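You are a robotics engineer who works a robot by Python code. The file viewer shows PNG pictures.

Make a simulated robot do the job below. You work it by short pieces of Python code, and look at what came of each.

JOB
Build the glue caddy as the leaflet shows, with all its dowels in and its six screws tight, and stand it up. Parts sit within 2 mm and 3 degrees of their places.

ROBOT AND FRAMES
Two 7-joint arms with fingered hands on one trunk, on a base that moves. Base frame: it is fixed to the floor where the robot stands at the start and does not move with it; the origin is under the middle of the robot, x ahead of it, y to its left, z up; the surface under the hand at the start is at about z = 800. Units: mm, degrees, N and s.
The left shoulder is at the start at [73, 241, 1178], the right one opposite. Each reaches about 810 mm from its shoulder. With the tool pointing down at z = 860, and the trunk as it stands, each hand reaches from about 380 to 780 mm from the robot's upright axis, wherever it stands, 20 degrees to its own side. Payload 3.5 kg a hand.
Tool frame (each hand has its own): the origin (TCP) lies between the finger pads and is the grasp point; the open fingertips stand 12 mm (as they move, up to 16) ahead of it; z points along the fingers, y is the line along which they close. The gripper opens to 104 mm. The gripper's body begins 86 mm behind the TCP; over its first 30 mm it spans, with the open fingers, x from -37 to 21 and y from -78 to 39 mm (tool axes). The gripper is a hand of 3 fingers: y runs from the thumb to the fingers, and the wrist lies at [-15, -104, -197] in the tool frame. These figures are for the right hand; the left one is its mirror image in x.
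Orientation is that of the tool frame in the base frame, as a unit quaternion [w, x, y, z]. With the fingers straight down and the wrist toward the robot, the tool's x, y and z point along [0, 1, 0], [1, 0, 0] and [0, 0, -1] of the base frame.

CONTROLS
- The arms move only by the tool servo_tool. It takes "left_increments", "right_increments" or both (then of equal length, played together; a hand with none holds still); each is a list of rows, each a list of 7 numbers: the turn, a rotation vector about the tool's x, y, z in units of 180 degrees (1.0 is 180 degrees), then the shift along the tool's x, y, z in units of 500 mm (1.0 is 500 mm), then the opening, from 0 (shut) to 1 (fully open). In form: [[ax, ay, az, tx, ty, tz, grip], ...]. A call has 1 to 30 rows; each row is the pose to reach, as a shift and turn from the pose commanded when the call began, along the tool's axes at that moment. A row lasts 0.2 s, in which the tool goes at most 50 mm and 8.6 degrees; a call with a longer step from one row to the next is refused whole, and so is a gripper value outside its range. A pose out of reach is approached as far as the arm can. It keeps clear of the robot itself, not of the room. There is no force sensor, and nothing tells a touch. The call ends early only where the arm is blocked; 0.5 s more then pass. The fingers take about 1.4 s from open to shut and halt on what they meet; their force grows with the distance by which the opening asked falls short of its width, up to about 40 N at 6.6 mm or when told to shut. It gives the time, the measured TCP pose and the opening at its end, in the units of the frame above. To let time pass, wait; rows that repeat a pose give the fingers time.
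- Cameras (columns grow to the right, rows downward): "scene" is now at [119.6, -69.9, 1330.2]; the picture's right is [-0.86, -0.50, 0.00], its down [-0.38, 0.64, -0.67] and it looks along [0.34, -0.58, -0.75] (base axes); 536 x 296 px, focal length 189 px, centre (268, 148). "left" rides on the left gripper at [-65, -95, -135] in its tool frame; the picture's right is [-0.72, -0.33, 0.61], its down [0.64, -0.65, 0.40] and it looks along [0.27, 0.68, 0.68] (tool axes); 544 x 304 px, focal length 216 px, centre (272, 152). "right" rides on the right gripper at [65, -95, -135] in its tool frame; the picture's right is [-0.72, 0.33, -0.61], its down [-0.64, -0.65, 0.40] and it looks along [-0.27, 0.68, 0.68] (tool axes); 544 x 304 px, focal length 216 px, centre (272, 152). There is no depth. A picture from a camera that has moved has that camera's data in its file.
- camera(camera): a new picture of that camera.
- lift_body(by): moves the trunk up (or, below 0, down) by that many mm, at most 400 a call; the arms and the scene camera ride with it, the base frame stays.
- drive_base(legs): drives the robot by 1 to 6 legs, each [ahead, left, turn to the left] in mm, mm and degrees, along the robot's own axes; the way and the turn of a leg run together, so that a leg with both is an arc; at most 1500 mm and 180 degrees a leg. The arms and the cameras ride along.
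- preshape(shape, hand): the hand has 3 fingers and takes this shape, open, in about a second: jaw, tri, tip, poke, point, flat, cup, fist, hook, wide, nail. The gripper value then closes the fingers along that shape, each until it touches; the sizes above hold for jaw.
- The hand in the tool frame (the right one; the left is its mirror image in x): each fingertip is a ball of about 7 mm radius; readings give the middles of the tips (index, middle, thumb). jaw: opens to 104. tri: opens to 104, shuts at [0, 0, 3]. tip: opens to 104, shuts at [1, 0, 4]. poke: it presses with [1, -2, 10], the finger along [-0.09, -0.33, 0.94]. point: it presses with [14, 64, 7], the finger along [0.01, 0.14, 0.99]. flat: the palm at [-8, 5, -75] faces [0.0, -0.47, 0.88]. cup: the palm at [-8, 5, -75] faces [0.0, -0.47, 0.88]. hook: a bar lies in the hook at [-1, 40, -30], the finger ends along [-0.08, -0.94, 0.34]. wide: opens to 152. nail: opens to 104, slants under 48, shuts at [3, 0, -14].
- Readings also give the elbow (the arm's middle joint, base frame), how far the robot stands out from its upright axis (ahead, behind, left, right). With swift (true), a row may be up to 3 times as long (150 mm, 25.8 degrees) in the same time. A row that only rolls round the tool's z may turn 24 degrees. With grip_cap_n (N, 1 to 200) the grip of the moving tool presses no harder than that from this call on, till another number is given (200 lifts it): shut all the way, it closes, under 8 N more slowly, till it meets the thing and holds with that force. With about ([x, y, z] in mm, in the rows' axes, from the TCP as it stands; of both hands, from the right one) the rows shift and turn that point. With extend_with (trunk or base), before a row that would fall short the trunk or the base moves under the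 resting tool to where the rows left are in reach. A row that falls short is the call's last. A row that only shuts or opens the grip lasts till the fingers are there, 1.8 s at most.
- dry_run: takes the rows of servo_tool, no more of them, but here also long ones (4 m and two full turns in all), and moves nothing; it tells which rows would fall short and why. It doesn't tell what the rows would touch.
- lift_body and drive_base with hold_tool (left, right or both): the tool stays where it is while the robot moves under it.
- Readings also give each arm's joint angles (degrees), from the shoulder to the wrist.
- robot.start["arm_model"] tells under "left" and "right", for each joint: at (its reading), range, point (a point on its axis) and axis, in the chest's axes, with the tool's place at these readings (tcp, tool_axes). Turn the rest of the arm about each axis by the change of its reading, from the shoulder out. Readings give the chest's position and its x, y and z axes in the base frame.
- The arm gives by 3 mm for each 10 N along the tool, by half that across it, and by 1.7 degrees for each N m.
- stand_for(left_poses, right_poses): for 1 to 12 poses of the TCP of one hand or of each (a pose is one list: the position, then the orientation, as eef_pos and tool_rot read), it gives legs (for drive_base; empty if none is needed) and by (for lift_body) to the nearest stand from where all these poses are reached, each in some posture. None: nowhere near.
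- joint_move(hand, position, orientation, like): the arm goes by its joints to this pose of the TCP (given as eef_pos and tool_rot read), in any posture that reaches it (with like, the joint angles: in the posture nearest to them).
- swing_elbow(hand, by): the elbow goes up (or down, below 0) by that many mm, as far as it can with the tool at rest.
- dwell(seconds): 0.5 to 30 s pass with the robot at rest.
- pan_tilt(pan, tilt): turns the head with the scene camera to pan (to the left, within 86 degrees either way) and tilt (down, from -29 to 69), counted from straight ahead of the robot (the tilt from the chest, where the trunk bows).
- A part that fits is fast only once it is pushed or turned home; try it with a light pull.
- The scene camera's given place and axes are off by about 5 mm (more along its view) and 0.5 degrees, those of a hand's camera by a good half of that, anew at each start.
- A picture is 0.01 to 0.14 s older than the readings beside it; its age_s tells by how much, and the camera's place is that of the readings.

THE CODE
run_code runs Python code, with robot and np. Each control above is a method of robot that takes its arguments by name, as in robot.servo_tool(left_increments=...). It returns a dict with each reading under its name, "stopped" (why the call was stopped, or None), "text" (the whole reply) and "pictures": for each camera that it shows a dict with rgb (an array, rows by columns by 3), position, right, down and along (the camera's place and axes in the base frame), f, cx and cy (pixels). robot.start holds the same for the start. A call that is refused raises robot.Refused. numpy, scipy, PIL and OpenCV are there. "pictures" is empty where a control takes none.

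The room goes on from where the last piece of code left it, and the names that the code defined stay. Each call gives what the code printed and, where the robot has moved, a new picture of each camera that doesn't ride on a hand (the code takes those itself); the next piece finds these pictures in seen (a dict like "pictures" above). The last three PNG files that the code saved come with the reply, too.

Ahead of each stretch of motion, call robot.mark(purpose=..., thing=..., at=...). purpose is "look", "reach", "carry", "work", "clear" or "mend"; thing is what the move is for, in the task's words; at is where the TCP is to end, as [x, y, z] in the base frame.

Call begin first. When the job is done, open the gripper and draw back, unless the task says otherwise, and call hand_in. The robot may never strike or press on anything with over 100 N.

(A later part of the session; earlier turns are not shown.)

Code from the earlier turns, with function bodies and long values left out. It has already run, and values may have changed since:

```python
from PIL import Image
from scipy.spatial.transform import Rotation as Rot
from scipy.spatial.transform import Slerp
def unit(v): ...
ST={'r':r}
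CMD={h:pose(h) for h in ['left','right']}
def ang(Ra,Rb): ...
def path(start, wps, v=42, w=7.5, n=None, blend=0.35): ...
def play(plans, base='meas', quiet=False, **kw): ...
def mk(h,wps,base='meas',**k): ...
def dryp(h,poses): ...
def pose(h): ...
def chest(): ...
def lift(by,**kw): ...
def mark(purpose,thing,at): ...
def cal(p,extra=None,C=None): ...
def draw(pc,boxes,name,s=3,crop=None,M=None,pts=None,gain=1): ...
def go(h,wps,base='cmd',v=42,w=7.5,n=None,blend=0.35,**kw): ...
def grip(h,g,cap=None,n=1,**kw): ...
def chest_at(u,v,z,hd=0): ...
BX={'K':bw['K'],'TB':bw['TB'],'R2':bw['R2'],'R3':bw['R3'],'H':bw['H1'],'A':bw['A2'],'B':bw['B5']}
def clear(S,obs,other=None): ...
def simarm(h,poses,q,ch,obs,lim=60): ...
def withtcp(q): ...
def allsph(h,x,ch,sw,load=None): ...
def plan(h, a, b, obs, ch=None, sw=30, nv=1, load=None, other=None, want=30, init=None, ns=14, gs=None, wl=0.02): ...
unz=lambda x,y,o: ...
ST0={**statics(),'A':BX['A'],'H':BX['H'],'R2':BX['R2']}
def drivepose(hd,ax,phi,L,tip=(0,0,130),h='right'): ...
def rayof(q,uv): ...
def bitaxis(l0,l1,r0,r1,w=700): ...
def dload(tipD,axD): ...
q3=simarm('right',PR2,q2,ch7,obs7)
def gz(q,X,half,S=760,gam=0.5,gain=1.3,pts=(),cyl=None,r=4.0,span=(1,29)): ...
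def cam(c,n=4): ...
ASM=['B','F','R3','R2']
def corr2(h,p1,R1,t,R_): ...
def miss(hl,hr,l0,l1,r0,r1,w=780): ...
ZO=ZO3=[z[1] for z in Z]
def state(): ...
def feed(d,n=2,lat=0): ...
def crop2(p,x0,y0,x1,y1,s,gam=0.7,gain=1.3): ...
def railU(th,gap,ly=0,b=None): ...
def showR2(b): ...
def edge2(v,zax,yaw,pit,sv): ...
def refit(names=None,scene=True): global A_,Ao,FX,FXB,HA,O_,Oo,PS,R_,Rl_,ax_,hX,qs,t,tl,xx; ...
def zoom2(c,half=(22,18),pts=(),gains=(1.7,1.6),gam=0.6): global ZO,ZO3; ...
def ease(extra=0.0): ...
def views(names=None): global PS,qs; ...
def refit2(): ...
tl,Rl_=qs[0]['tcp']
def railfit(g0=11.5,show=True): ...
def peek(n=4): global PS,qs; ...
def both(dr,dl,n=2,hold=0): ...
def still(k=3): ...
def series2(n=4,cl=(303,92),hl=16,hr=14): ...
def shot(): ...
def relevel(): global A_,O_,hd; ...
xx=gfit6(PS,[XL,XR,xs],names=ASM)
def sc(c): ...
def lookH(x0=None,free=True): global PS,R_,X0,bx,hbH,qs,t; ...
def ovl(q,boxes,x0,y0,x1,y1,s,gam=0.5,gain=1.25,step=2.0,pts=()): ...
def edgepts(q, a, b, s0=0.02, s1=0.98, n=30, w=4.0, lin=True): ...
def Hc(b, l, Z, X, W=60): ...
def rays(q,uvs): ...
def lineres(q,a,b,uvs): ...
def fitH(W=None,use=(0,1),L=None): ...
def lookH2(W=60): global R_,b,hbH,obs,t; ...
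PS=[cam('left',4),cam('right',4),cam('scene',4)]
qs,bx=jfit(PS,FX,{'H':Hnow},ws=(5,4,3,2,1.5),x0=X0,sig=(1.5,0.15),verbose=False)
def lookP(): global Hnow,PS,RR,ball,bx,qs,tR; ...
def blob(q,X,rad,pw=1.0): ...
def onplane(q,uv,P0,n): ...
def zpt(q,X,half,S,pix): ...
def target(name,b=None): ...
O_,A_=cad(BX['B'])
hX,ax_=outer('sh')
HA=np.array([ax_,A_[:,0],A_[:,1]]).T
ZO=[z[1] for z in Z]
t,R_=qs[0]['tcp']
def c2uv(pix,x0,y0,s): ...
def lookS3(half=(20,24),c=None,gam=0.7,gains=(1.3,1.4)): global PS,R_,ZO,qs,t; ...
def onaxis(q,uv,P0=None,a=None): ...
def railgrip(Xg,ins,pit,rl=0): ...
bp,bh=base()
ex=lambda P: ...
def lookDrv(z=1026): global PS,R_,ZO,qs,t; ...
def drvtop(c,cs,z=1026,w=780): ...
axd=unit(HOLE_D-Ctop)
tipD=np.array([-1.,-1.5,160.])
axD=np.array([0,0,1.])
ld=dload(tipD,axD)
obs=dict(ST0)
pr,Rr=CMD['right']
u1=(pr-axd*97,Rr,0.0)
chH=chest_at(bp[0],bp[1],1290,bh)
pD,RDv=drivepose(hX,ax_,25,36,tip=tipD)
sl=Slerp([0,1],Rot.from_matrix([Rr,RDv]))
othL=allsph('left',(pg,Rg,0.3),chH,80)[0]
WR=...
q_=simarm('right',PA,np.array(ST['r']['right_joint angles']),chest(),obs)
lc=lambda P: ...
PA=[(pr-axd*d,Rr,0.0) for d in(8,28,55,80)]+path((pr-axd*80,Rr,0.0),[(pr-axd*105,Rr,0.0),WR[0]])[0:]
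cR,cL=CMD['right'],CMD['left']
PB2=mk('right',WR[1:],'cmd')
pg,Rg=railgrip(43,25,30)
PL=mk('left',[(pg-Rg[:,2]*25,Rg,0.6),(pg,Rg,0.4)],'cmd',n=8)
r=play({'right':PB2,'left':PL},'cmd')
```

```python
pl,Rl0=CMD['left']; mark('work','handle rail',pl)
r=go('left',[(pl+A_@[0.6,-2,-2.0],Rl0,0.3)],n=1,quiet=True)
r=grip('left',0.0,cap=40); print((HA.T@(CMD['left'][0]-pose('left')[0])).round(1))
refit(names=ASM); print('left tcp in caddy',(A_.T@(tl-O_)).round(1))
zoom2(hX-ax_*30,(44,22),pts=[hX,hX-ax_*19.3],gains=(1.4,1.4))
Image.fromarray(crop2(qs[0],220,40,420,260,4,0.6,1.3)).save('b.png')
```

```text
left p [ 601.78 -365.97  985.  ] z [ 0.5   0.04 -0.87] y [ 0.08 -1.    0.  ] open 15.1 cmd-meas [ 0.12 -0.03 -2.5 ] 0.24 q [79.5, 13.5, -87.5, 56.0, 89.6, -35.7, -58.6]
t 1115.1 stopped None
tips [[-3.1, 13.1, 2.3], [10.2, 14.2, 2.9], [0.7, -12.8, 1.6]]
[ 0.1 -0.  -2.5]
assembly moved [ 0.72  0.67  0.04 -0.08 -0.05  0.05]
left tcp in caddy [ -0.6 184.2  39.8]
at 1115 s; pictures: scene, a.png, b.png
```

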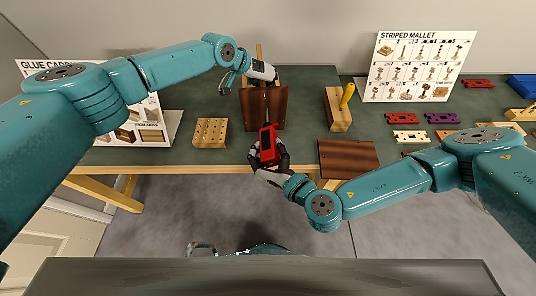

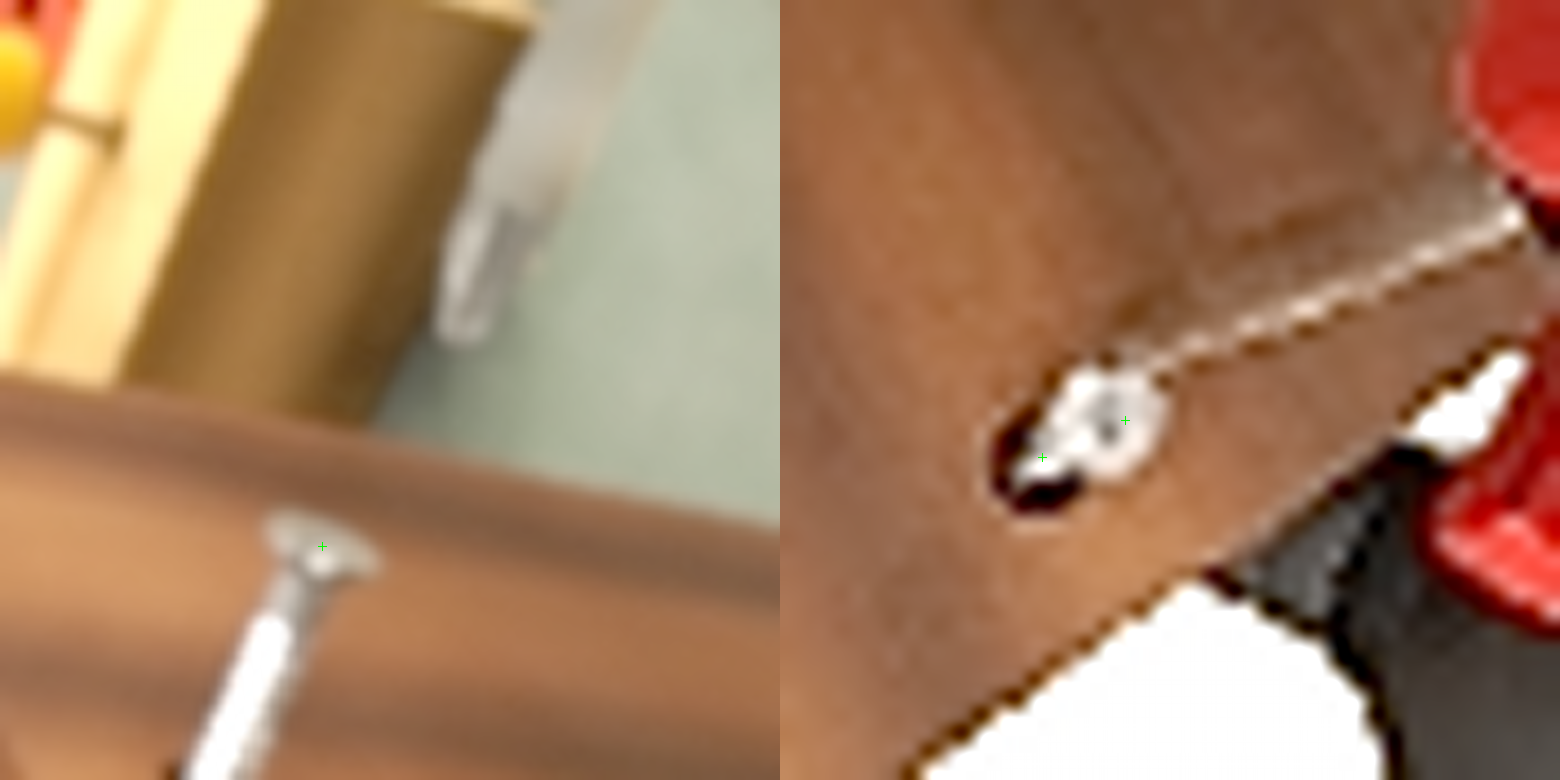

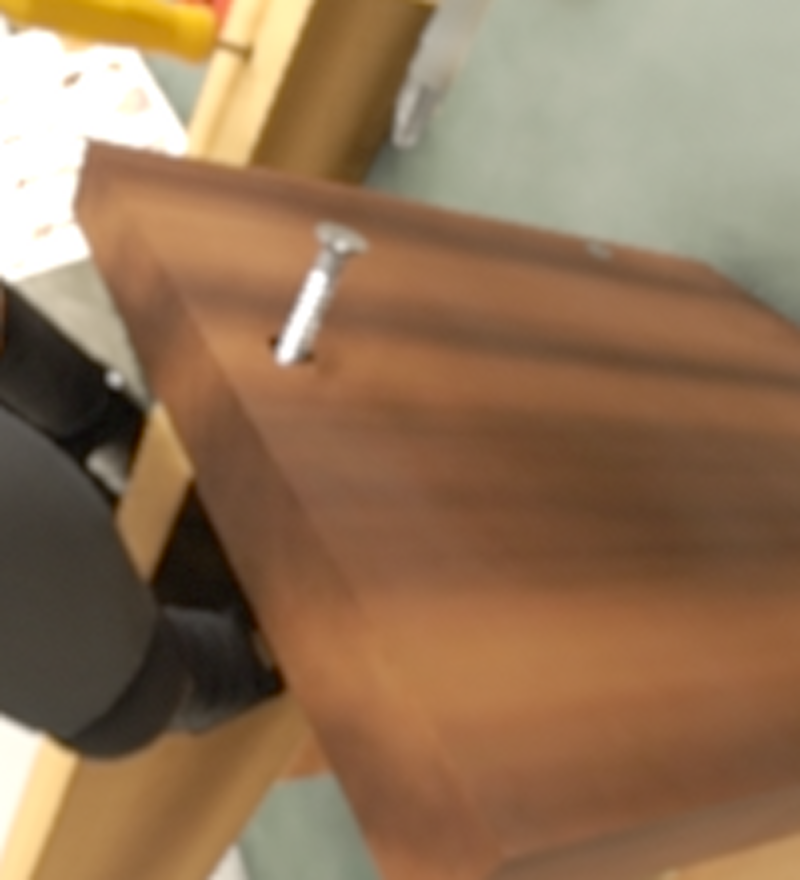

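```python
Xh,Pm=miss((322,545),(1110,422),(598,20),(460,345),(1495,186),(1150,336))
axD=bitaxis((598,20),(460,345),(1495,186),(1150,336),w=780)
dW=R_@axD; s,e=onaxis(qs[0],unz(460,347,ZO[0]),Pm,dW); tipX=Pm+dW*s; tipD=R_.T@(tipX-t); print('tipD',tipD.round(1),'tip-head',(HA.T@(tipX-Xh)).round(1),ST['r']['right_fingertips'])
```

```text
rel hole [-19.04  -0.88  -0.53] tool [  0.8  -1.5 174. ] [array([-0.1, -0. ]), array([ 0. , -0.1])]
bit line - head [ 0.   -1.02 -4.91]
tool [-0.01  0.05  1.  ] hole [ 1.    0.04 -0.01]
tipD [  5.8  -1.1 160.1] tip-head [-14.   -1.6  -4.8] [[9.3, 23.3, 3.6], [-11.0, 22.8, 4.7], [0.7, -26.7, 3.3]]
at 1115 s; pictures: none, as the robot has not moved
```

```python
def bitto(gap,lat=np.zeros(3),n=3,sq=True):
    dR=Rot.align_vectors([ax_],[R_@axD])[0].as_matrix() if sq else np.eye(3); R1=dR@R_; p1=Xh-ax_*gap+HA@lat-R1@tipD
    pc,Rc=corr2('right',p1,R1,t,R_); print('move',(HA.T@(pc-CMD['right'][0])).round(1)); r=go('right',[(pc,Rc,0.0)],n=n); print((HA.T@(CMD['right'][0]-pose('right')[0])).round(1),ST['r']['right_fingertips'])
mark('work','screw',Xh-R_@tipD)
bitto(3.0)
refit(names=ASM); zoom2(hX-ax_*26,(30,18),pts=[],gains=(1.4,1.4))
```

```text
move [11.3  8.2  3.3]
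right p [ 361.65 -377.47  997.7 ] z [1.   0.04 0.01] y [-0.03  0.91 -0.42] open 25.8 cmd-meas [-3.35 -0.58 -0.79] 0.48 q [63.2, 26.4, -114.1, 123.8, -34.6, -69.9, -12.9]
t 1116.8 stopped None
[-3.4 -0.3 -0.8] [[10.3, 23.0, 3.7], [-10.0, 23.1, 4.0], [0.7, -26.7, 3.3]]
assembly moved [-0.4  -0.35 -0.4   0.04  0.14 -0.01]
at 1117 s; pictures: scene, a.png
```

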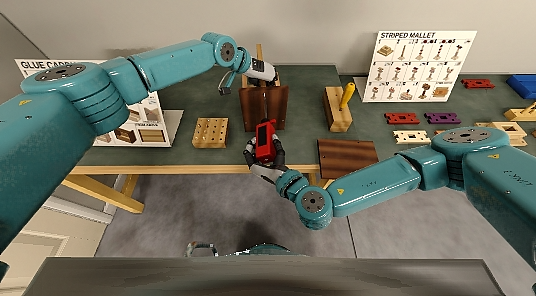

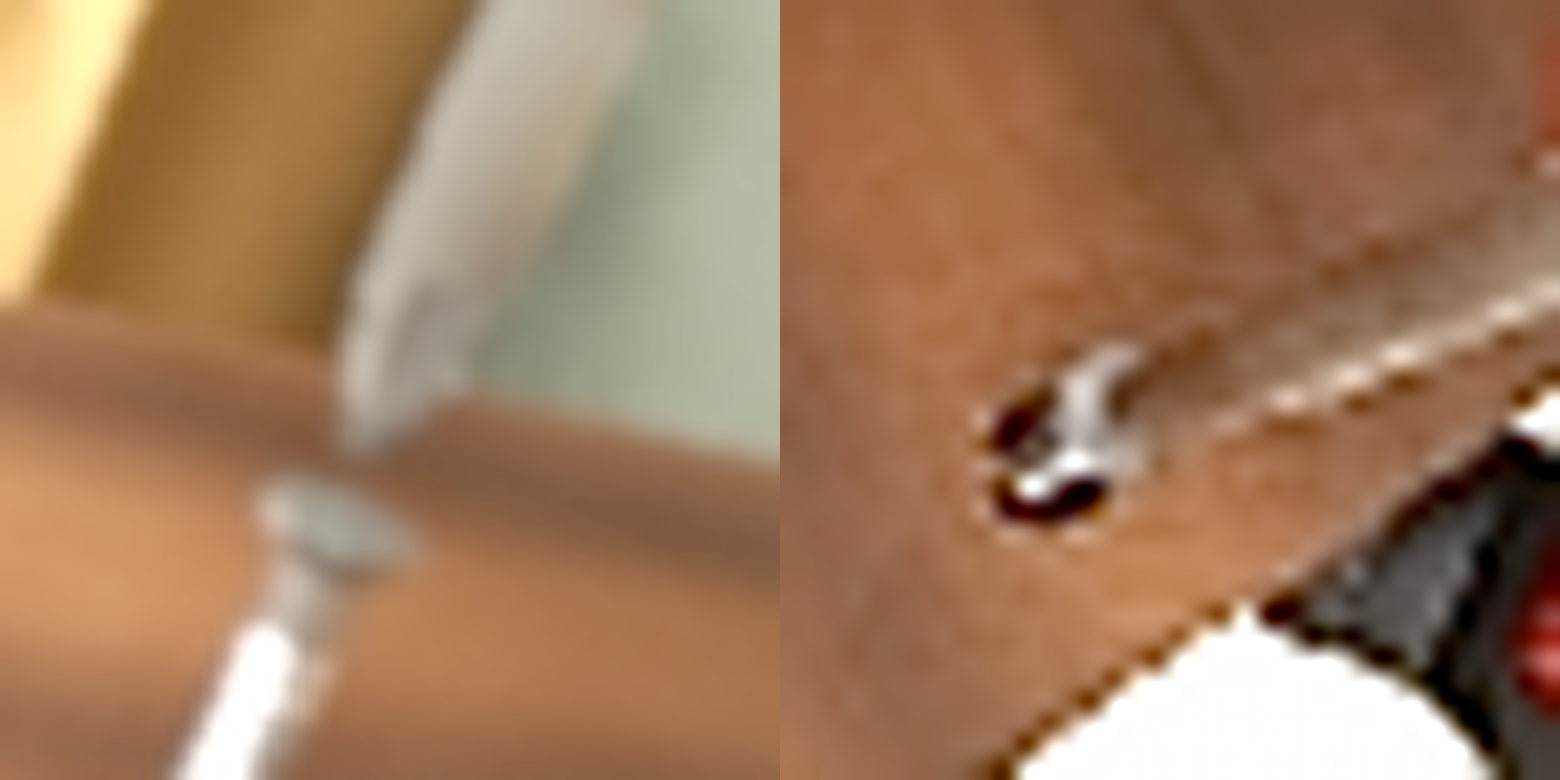

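```python
Xh,Pm=miss((337,525),(1125,410),(570,20),(362,452),(1550,232),(1130,402))
axD=bitaxis((570,20),(362,452),(1550,232),(1130,402),w=780)
dW=R_@axD; s,e=onaxis(qs[0],unz(362,452,ZO[0]),Pm,dW); tipX=Pm+dW*s; tipD=R_.T@(tipX-t); dv=HA.T@(tipX-Xh); print('tipD',tipD.round(1),'tip-head',dv.round(1))
m0=pose('right')[0].copy(); l0=pose('left')[0].copy()
assert np.hypot(*dv[1:])<1.5
feed(-dv[0]+2.2,n=3,lat=-HA@[0,*(HA.T@(Pm-Xh))[1:]])
def view(hf=(30,18),c=None):
    global qs,t,R_
    PS=[cam('left',6),cam('right',6)]; qs=[dict(withtcp(cal(p,x)),x=x) for p,x in zip(PS,xx)]; t,R_=qs[1]['tcp']
    zoom2(hX-ax_*14 if c is None else c,hf,gains=(1.4,1.4))
view((34,18))
```

```text
rel hole [-19.43  -0.58  -0.72] tool [  7.1  -0.9 162.7] [array([0.8, 0.2]), array([-0. ,  0.4])]
bit line - head [ 0.   -3.54 -1.5 ]
tool [ 0.06 -0.02  1.  ] hole [ 1.   -0.09 -0.03]
tipD [  9.8  -3.4 160.5] tip-head [-2.3 -3.3 -1.4]
Traceback (most recent call last):
  File "code729", line 5, in <module>
    assert np.hypot(*dv[1:])<1.5
           ^^^^^^^^^^^^^^^^^^^^^
AssertionError
at 1117 s; pictures: none, as the robot has not moved
```

```python
def miss2(hl,hr,l0_,l1_,r0,r1,w=780,Xa=None):
    Xa=hX-ax_*19 if Xa is None else Xa; N=[];d=[]
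    for i,(h_,a,b,o) in enumerate(((hl,l0_,l1_,0),(hr,r0,r1,w))):
        ry=lambda p:unit(rayof(qs[i],unz(p[0]-o,p[1],ZO[i]))); n=unit(np.cross(ry(a),ry(b))); D=np.linalg.norm(Xa-qs[i]['position'])
        N.append((HA.T@n)[1:]); d.append(-n@ry(h_)*D)
    o=np.linalg.solve(np.array(N),d); print('normals',np.round(N,2).tolist(),'d',np.round(d,2),'bit-head (l,Z)',o.round(2)); return o
o=miss2((337,525),(1125,410),(570,20),(362,452),(1550,232),(1130,402))
Image.fromarray(np.hstack([gz(qs[0],hX-ax_*45,60,S=780,gam=0.7,gain=1.3,pts=[hX-ax_*k for k in(19,40,60,80)])[0],gz(qs[1],hX-ax_*45,30,S=780,gam=0.6,gain=1.4,pts=[hX-ax_*k for k in(19,40,60,80)])[0]])).save('a.png')
Image.fromarray(gz(cal(PS[2],xx[2]),hX-ax_*70,45,S=780,gam=0.7,gain=1.2,pts=[hX-ax_*k for k in(0,19,40,60,80,120,160,200)])[0]).save('b.png')
```

```text
normals [[-0.59, 0.8], [0.2, -0.98]] d [0.41 0.33] bit-head (l,Z) [-1.58 -0.65]
at 1117 s; pictures: a.png, b.png
```

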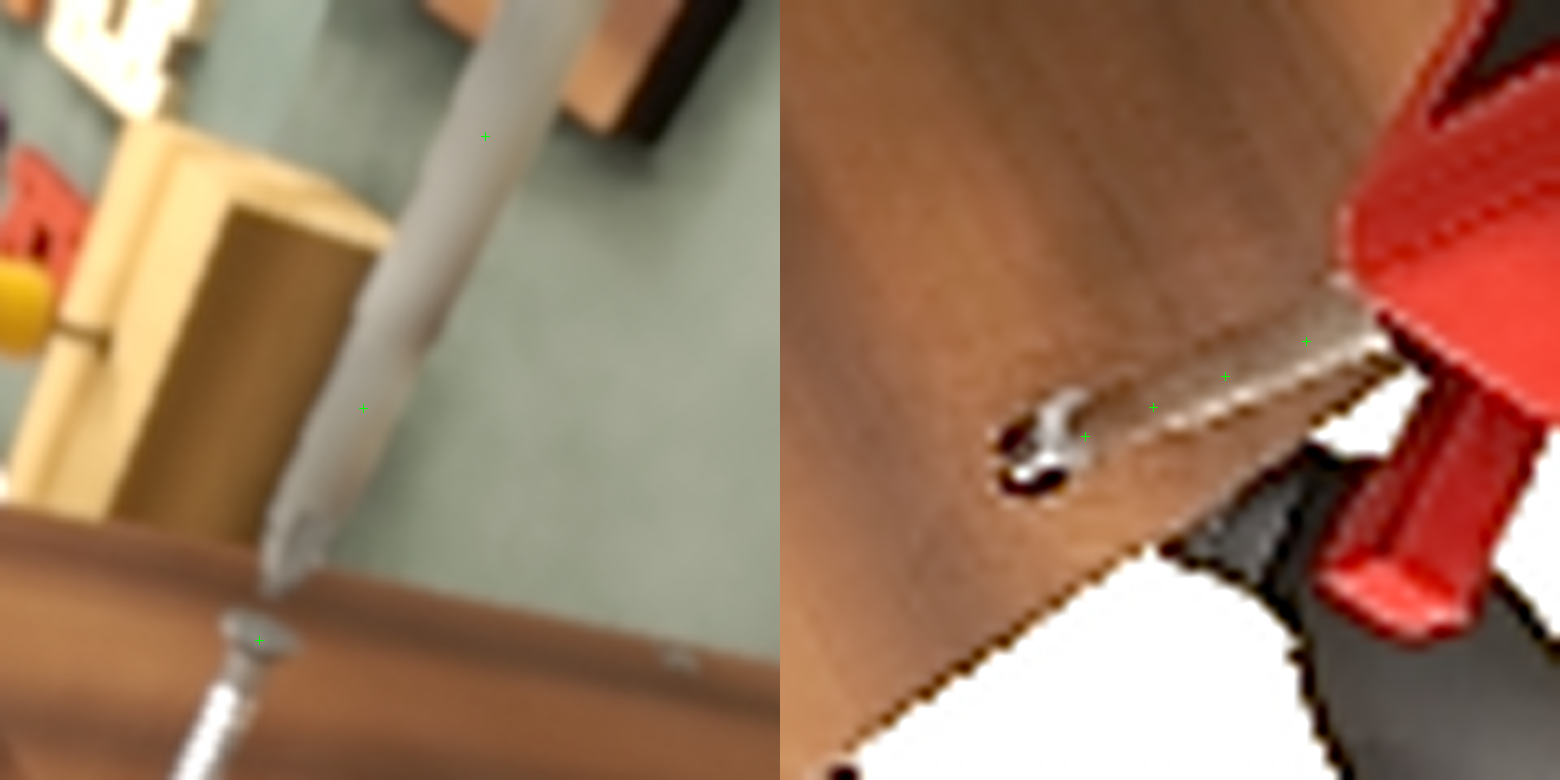

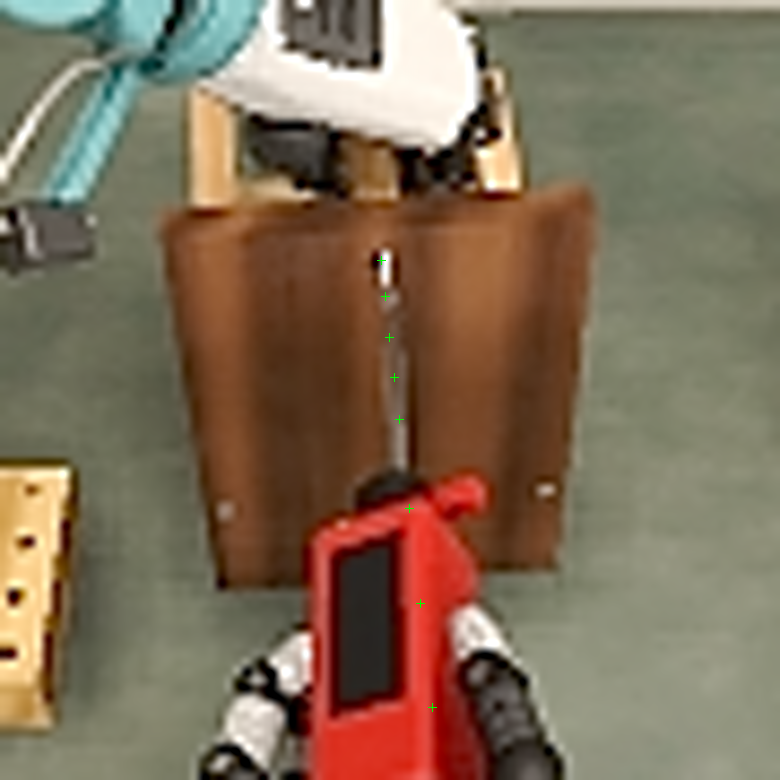

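```python
dW=unit(HA@[1,-0.075,-0.02]); axD=R_.T@dW; tipX=Xh+HA@[-2.4,-1.3,-0.55]; tipD=R_.T@(tipX-t); print(tipD,axD)
bitto(2.2,n=2)
def view3(hf=(30,18),c=None,sc=True,pts=()):
    global qs,t,R_,PS,ZO,ZO3,q3
    PS=[cam('left',6),cam('right',6),cam('scene',6)]; qs=[dict(withtcp(cal(p,x)),x=x) for p,x in zip(PS[:2],xx)]; t,R_=qs[1]['tcp']; q3=cal(PS[2],xx[2])
    zoom2(hX-ax_*26 if c is None else c,hf,gains=(1.4,1.4),pts=pts)
    if sc: Image.fromarray(gz(q3,hX-ax_*70,45,S=780,gam=0.7,gain=1.2,pts=[hX-ax_*k for k in(0,19,40,60,80,120,160,200)])[0]).save('b.png')
view3()
```

```text
[  8.18  -1.95 160.37] [ 0.04 -0.01  1.  ]
move [ -0.4 -10.7  -2.7]
right p [ 360.55 -389.63  994.6 ] z [0.99 0.11 0.04] y [-0.09  0.9  -0.42] open 26.2 cmd-meas [-1.69  0.89 -0.34] 0.48 q [64.5, 30.9, -116.2, 124.1, -39.3, -63.1, -10.4]
t 1117.7 stopped None
[-1.6  1.  -0.3] [[9.1, 23.2, 3.5], [-10.3, 22.5, 4.0], [0.7, -26.7, 3.3]]
at 1118 s; pictures: scene, a.png, b.png
```

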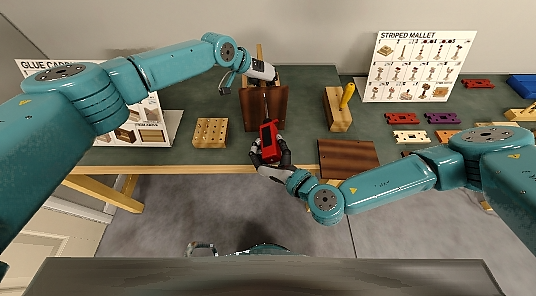

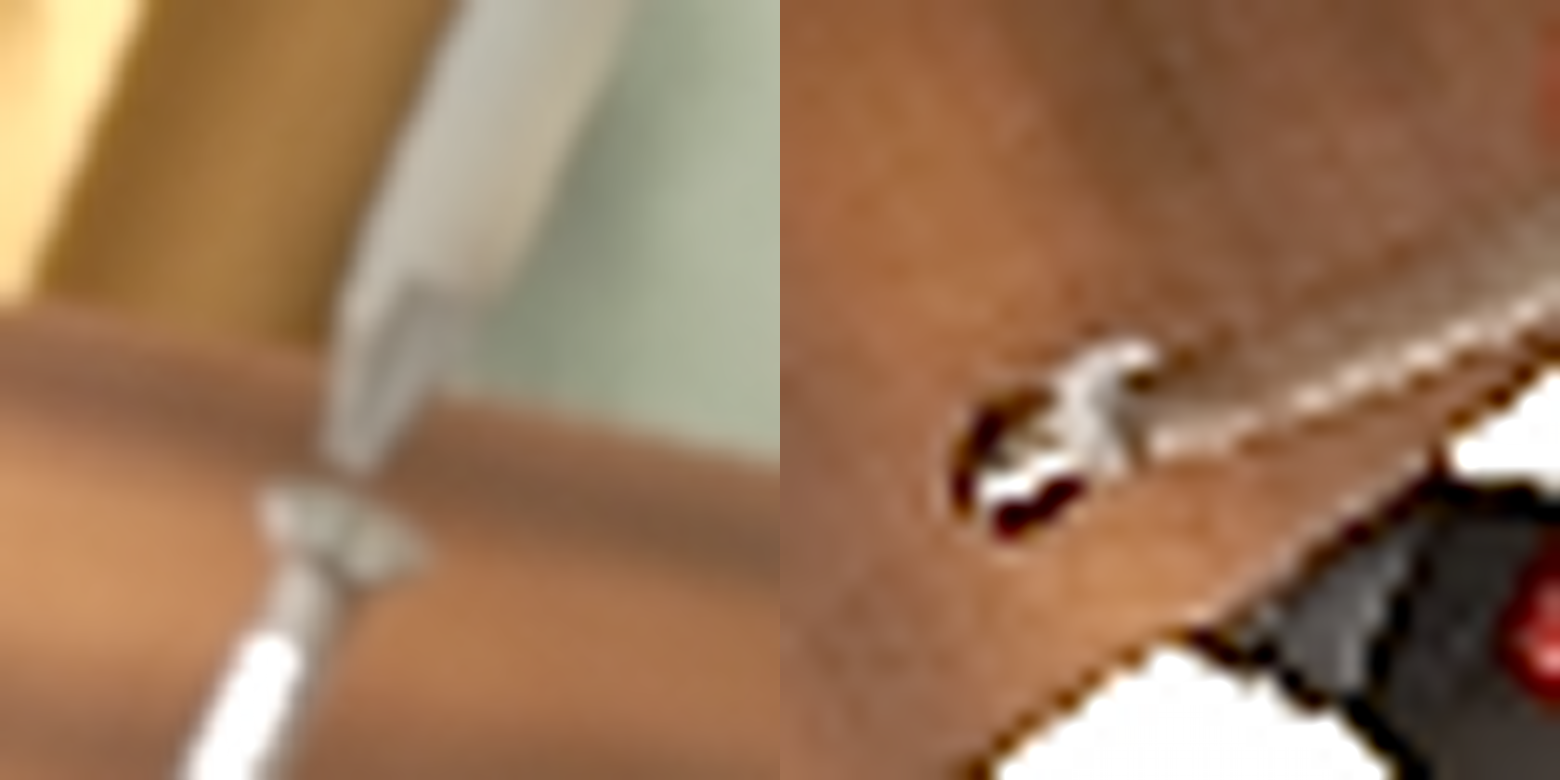

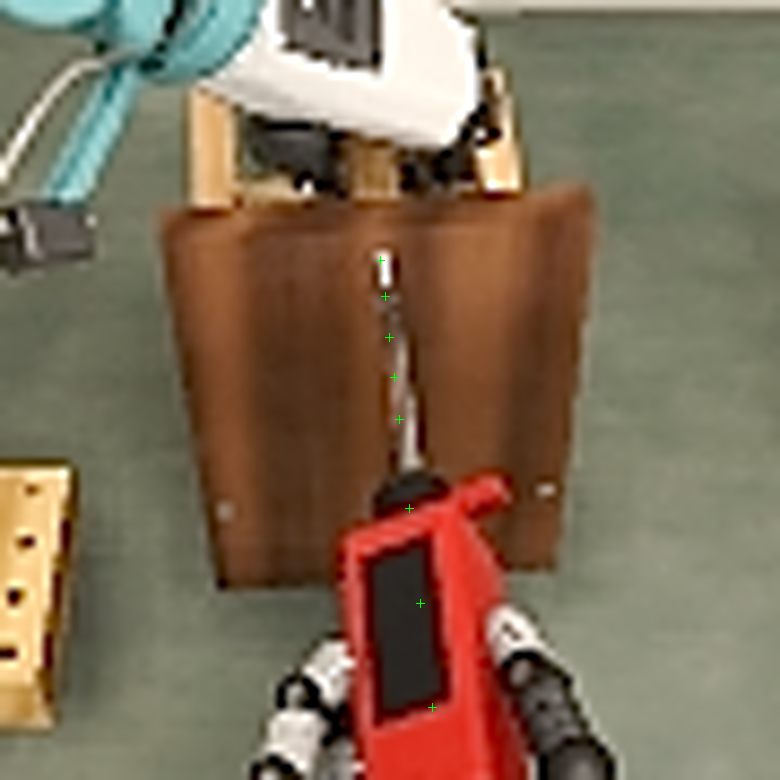

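```python
o=miss2((342,533),(1122,408),(545,10),(350,470),(1550,245),(1140,405))
m0=pose('right')[0].copy(); l0=pose('left')[0].copy(); o=np.clip(o,-1.2,1.2)
feed(0.8,n=1,lat=-HA@[0,*o]); feed(4.0,n=2)
view3(c=hX-ax_*22,sc=False)
```

```text
normals [[-0.58, 0.81], [0.21, -0.98]] d [ 0.77 -0.22] bit-head (l,Z) [-1.44 -0.08]
t 1118.3 adv [2.  2.  0.3] defl [-2.8  0.3 -0.6] twist [ 0.43 -0.17  0.08] roll 2
t 1119.1 adv [4.3 2.3 0.5] defl [-1.1 -0.1 -0.8] twist [ 0.35 -0.25  0.19] roll 2
at 1119 s; pictures: scene, a.png
```

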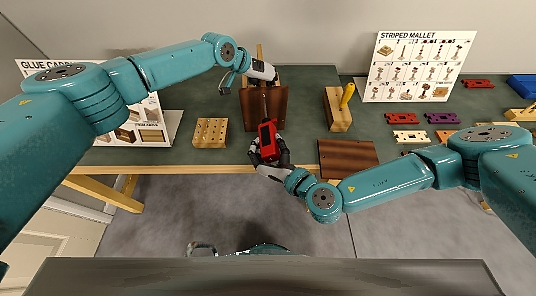

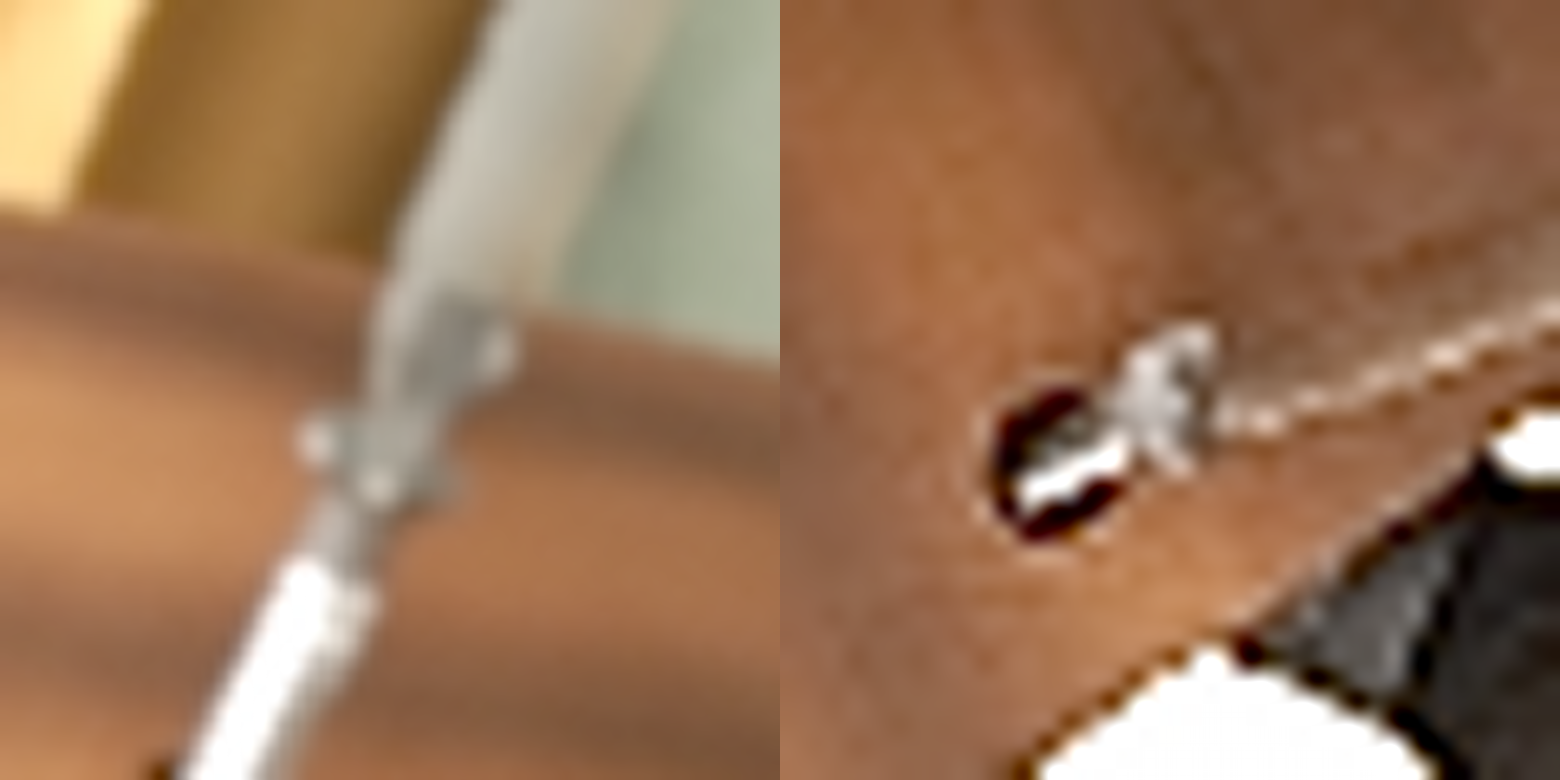

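```python
m0=pose('right')[0].copy(); base0=CMD['right'][0].copy()
def shot2():
    a=cal(cam('left',2),xx[0]); b=cal(cam('right',2),xx[1])
    return np.vstack([gz(a,hX+ax_*2,44,S=390,gam=0.65,gain=1.4)[0],gz(b,hX-ax_*10,14,S=390,gam=0.65,gain=1.45)[0]])
S_=[shot2()]
both(5.5,-2.5,n=2,hold=2); S_.append(shot2())
both(0.8,0,n=1,hold=3); S_.append(shot2())
Image.fromarray(np.hstack(S_)).save('a.png')
```

```text
t 1120.2 adv [ 2.7 -0.6  1.6] defl [ 1.7 -0.9 -1. ] twist [ 0.27 -0.2   0.08] roll 2
   left defl [-2.7  0.8 -2.6] left moved [0.7 0.1 0.6]
t 1121.4 adv [ 3.6 -0.6  1.3] defl [ 1.6 -1.1 -0.5] twist [ 0.19 -0.23  0.  ] roll 3
   left defl [-2.7  0.8 -2.6] left moved [0.7 0.1 0.6]
at 1121 s; pictures: scene, a.png
```

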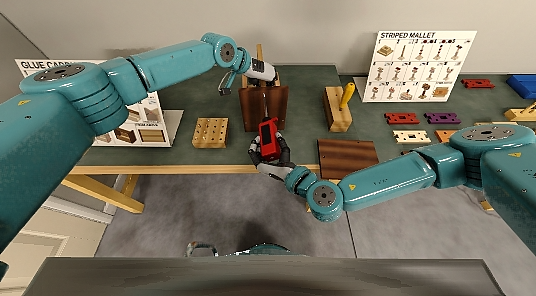

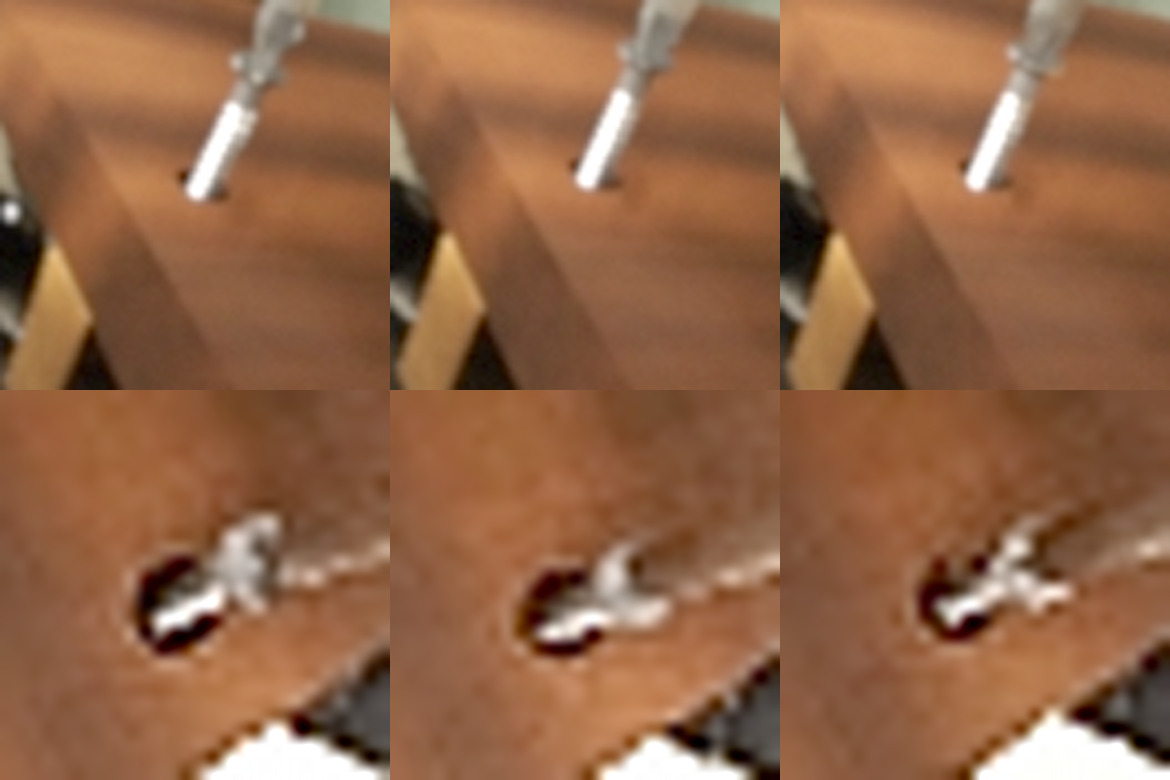

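```python
S_=[]
both(2.5,-1.2,n=1,hold=3); S_.append(shot2())
both(1.2,0,n=2,hold=2); S_.append(shot2())
Image.fromarray(np.hstack(S_)).save('a.png')
```

```text
t 1122.3 adv [ 3.4 -0.8  1.8] defl [ 4.2 -1.5 -0.4] twist [ 0.11 -0.24  0.08] roll 3
   left defl [-3.7  0.8 -2.6] left moved [0.5 0.1 0.6]
t 1123.5 adv [ 4.5 -0.3  1.1] defl [ 4.4 -2.2  0.6] twist [ 0.01 -0.19  0.01] roll 3
   left defl [-3.7  0.7 -2.6] left moved [0.4 0.2 0.6]
at 1124 s; pictures: scene, a.png
```

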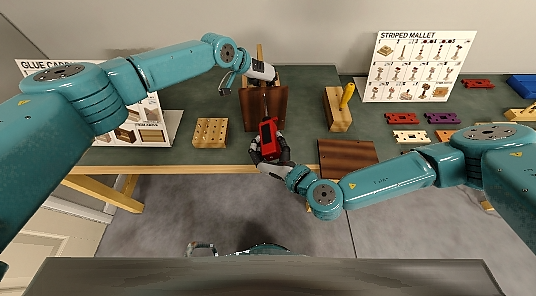

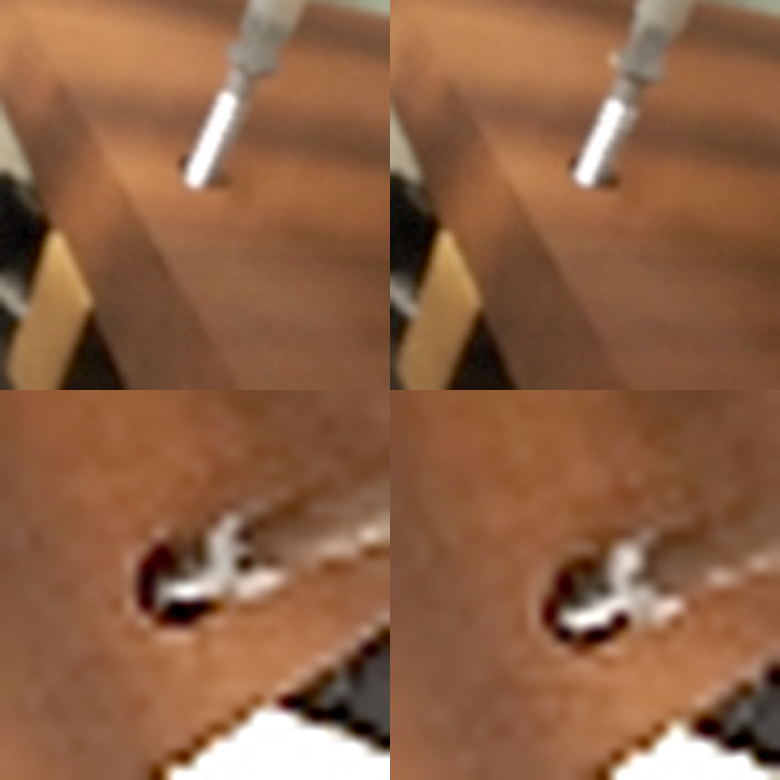

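```python
LATREF=np.array([0.0,0.9])
def step(dt,lead,n=4,dlt=None,gl_=0.4):
    # keep the axial deflection at dt, lead mm ahead for the screw's run; hold the hand on the screw's line
    p0,R0=CMD['right']; p1,R1=CMD['left']; df=HA.T@(p0-pose('right')[0]); adv=HA.T@(pose('right')[0]-m0)
    mv=HA@np.r_[dt-df[0]+lead,gl_*(LATREF-adv[1:])]; dl=0 if dlt is None else dlt
    play({'right':[(p0+mv*(k+1)/n,R0,0) for k in range(n)],'left':[(p1+ax_*dl*(k+1)/n,R1,0) for k in range(n)]},'cmd',quiet=True)
    d=state(); print('   left defl',(HA.T@(CMD['left'][0]-pose('left')[0])).round(1),'left moved',(HA.T@(pose('left')[0]-l0)).round(1)); return d
S_=[]
step(5.2,1.2,dlt=-0.5); step(5.2,1.5); S_.append(shot2()); step(5.2,1.5); S_.append(shot2())
Image.fromarray(np.hstack(S_)).save('a.png')
```

```text
t 1126.7 adv [ 6.5 -0.1  0.3] defl [ 4.4 -2.4  1.3] twist [ 0.11 -0.26 -0.08] roll 3
   left defl [-4.   0.5 -2.6] left moved [0.3 0.4 0.6]
t 1127.8 adv [ 8.2 -0.6  0.7] defl [ 5.  -1.8  1.1] twist [ 0.   -0.13 -0.18] roll 2
   left defl [-3.9  0.  -1.9] left moved [ 0.2  0.9 -0.1]
t 1129.1 adv [ 9.8  0.1 -0.1] defl [ 5.1 -2.3  2. ] twist [ 0.07 -0.04 -0.28] roll 2
   left defl [-3.4 -0.3 -1.3] left moved [-0.3  1.2 -0.7]
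at 1130 s; pictures: scene, a.png
```

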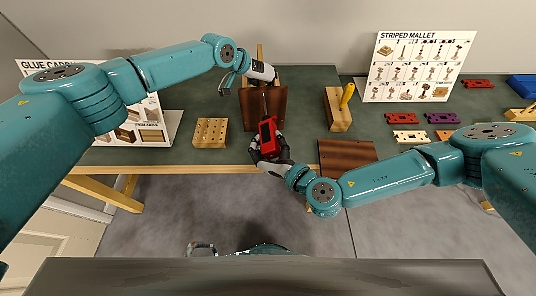

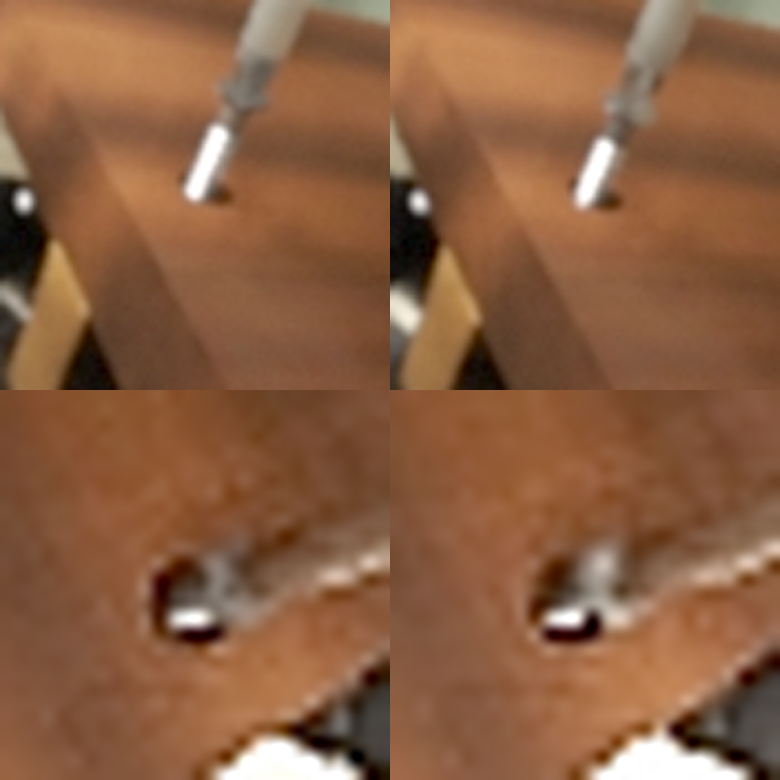

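```python
S_=[]
for k in range(3):
    step(5.8,1.6); S_.append(shot2())
Image.fromarray(np.hstack(S_)).save('a.png'); print(ST['r']['left_fingertips'])
```

```text
t 1133.0 adv [11.8 -0.6 -0.1] defl [ 5.4 -1.6  2.4] twist [ 0.12  0.06 -0.2 ] roll 5
   left defl [-3.3 -1.5 -1.4] left moved [-0.4  2.4 -0.6]
t 1134.6 adv [12.6 -1.3  1.7] defl [ 6.6 -0.7  1. ] twist [ 0.08 -0.06 -0.44] roll 2
   left defl [-3.8 -1.6 -1.6] left moved [ 0.1  2.5 -0.4]
t 1135.9 adv [13.1  0.5  1. ] defl [ 6.9 -2.   1.3] twist [ 0.08 -0.06 -0.44] roll 2
   left defl [-3.8 -1.7 -1.7] left moved [ 0.1  2.6 -0.3]
[[-6.6, 11.9, 4.2], [10.9, 12.7, 2.8], [-0.8, -13.7, 2.2]]
at 1136 s; pictures: scene, a.png
```

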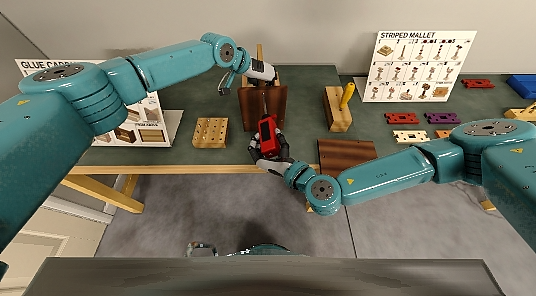

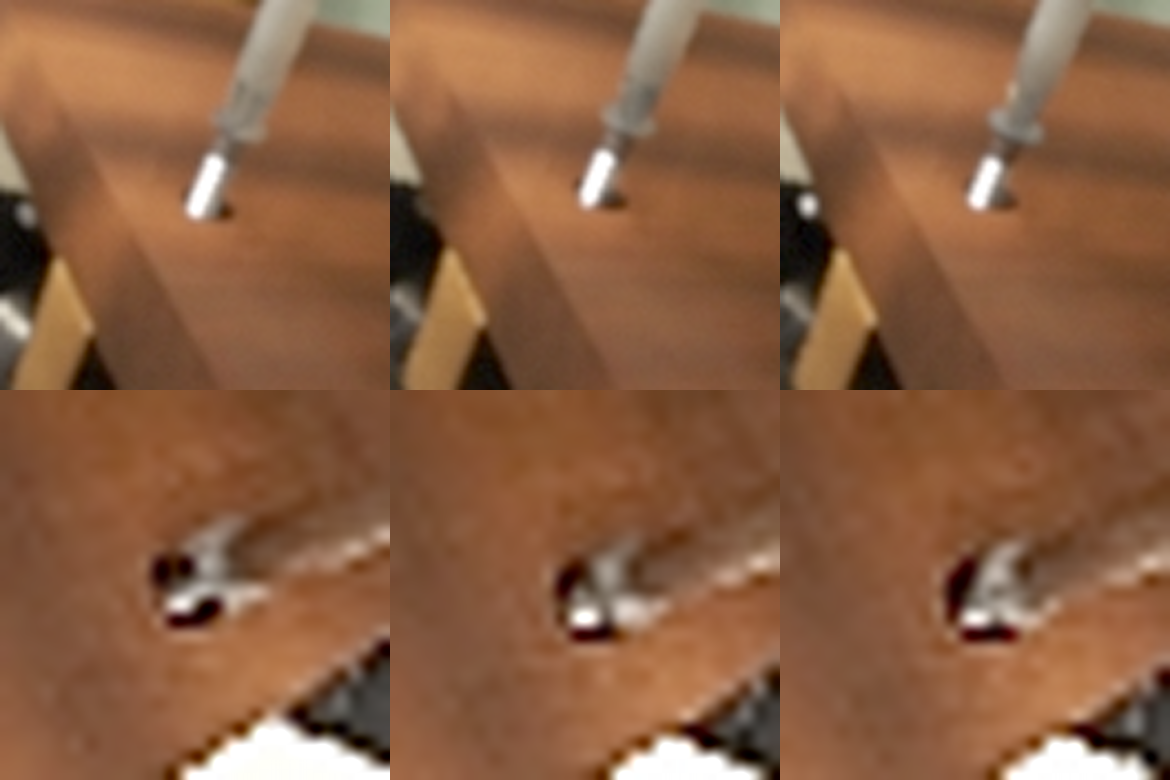

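```python
S_=[]
step(8.8,0.8,dlt=-1.6); S_.append(shot2())
for k in range(2):
    step(8.8,1.4); S_.append(shot2())
Image.fromarray(np.hstack(S_)).save('a.png'); print(ST['r']['left_fingertips'])
```

```text
t 1139.2 adv [15.2  0.4  0.6] defl [ 7.5 -2.1  1.8] twist [ 0.05  0.01 -0.43] roll 1
   left defl [-6.2 -1.4 -2.9] left moved [0.9 2.3 0.9]
t 1140.4 adv [17.9  0.9  1.5] defl [ 7.5 -2.8  1. ] twist [-0.34 -0.06 -0.36] roll -1
   left defl [-6.2 -1.4 -2.9] left moved [0.9 2.3 0.9]
t 1141.7 adv [19.7  2.1 -0.4] defl [ 8.4 -4.3  2.6] twist [-0.58 -0.13 -0.44] roll -3
   left defl [-6.2 -1.8 -2.9] left moved [0.9 2.7 0.9]
[[-6.6, 11.9, 4.2], [10.9, 12.7, 2.8], [-0.8, -13.7, 2.2]]
at 1142 s; pictures: scene, a.png
```

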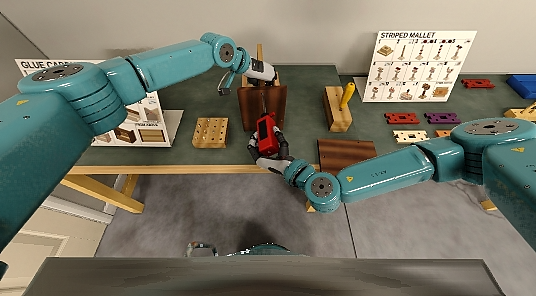

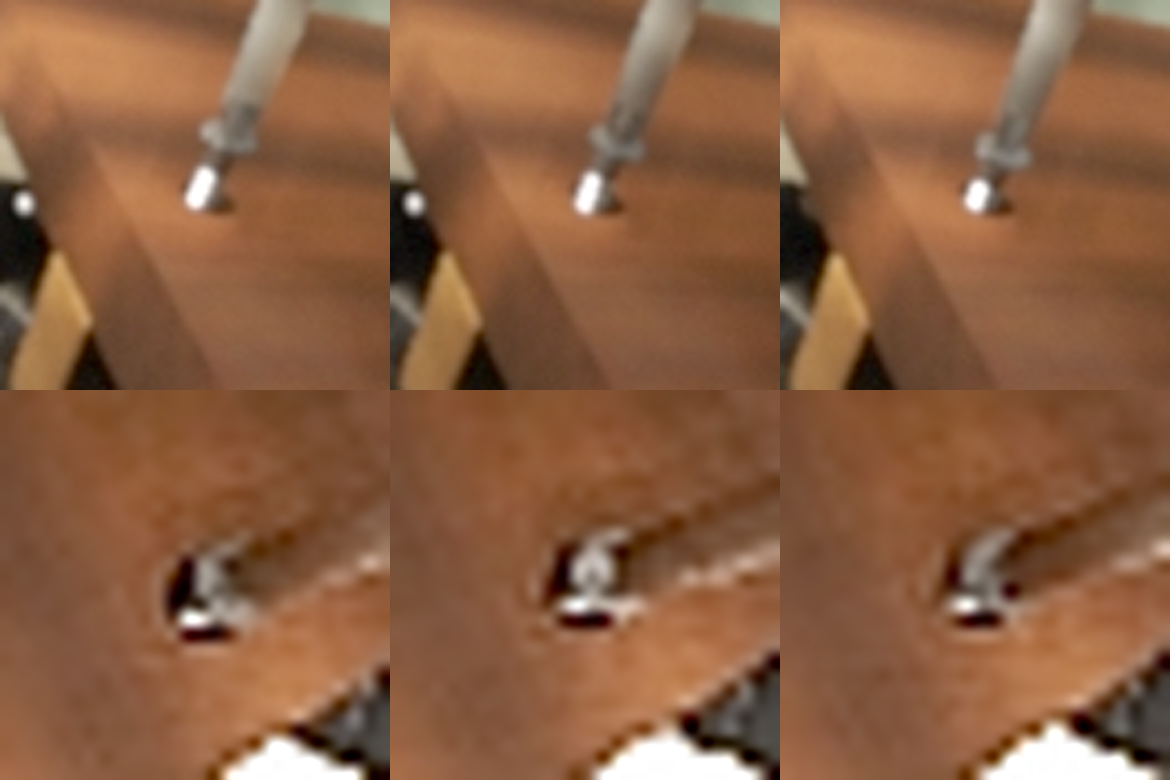

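```python
LATREF=np.array([2.6,0.5]); S_=[]
for k in range(3):
    step(9.3,1.5,dlt=-0.3 if k==0 else 0); S_.append(shot2())
Image.fromarray(np.hstack(S_)).save('a.png'); print(ST['r']['left_fingertips'],ST['r']['right_fingertips'])
```

```text
t 1144.9 adv [20.6  1.1 -1. ] defl [ 9.9 -3.1  3.6] twist [-1.03  0.01 -0.54] roll -12
   left defl [-6.4 -1.7 -2.9] left moved [0.8 2.6 0.9]
t 1146.2 adv [21.4  1.3 -1.4] defl [10.  -2.8  4.6] twist [-1.03  0.01 -0.54] roll -13
   left defl [-6.4 -1.7 -2.9] left moved [0.8 2.6 0.9]
t 1147.5 adv [22.1  3.   0.9] defl [10.2 -3.9  3.1] twist [-1.14  0.14 -0.64] roll -15
   left defl [-6.4 -1.8 -2.9] left moved [0.8 2.7 0.9]
[[-6.2, 12.1, 3.4], [10.9, 12.7, 2.8], [-0.8, -13.7, 2.2]] [[6.7, 20.3, 4.1], [-9.7, 26.5, 3.8], [-14.0, -24.3, 0.4]]
at 1148 s; pictures: scene, a.png
```

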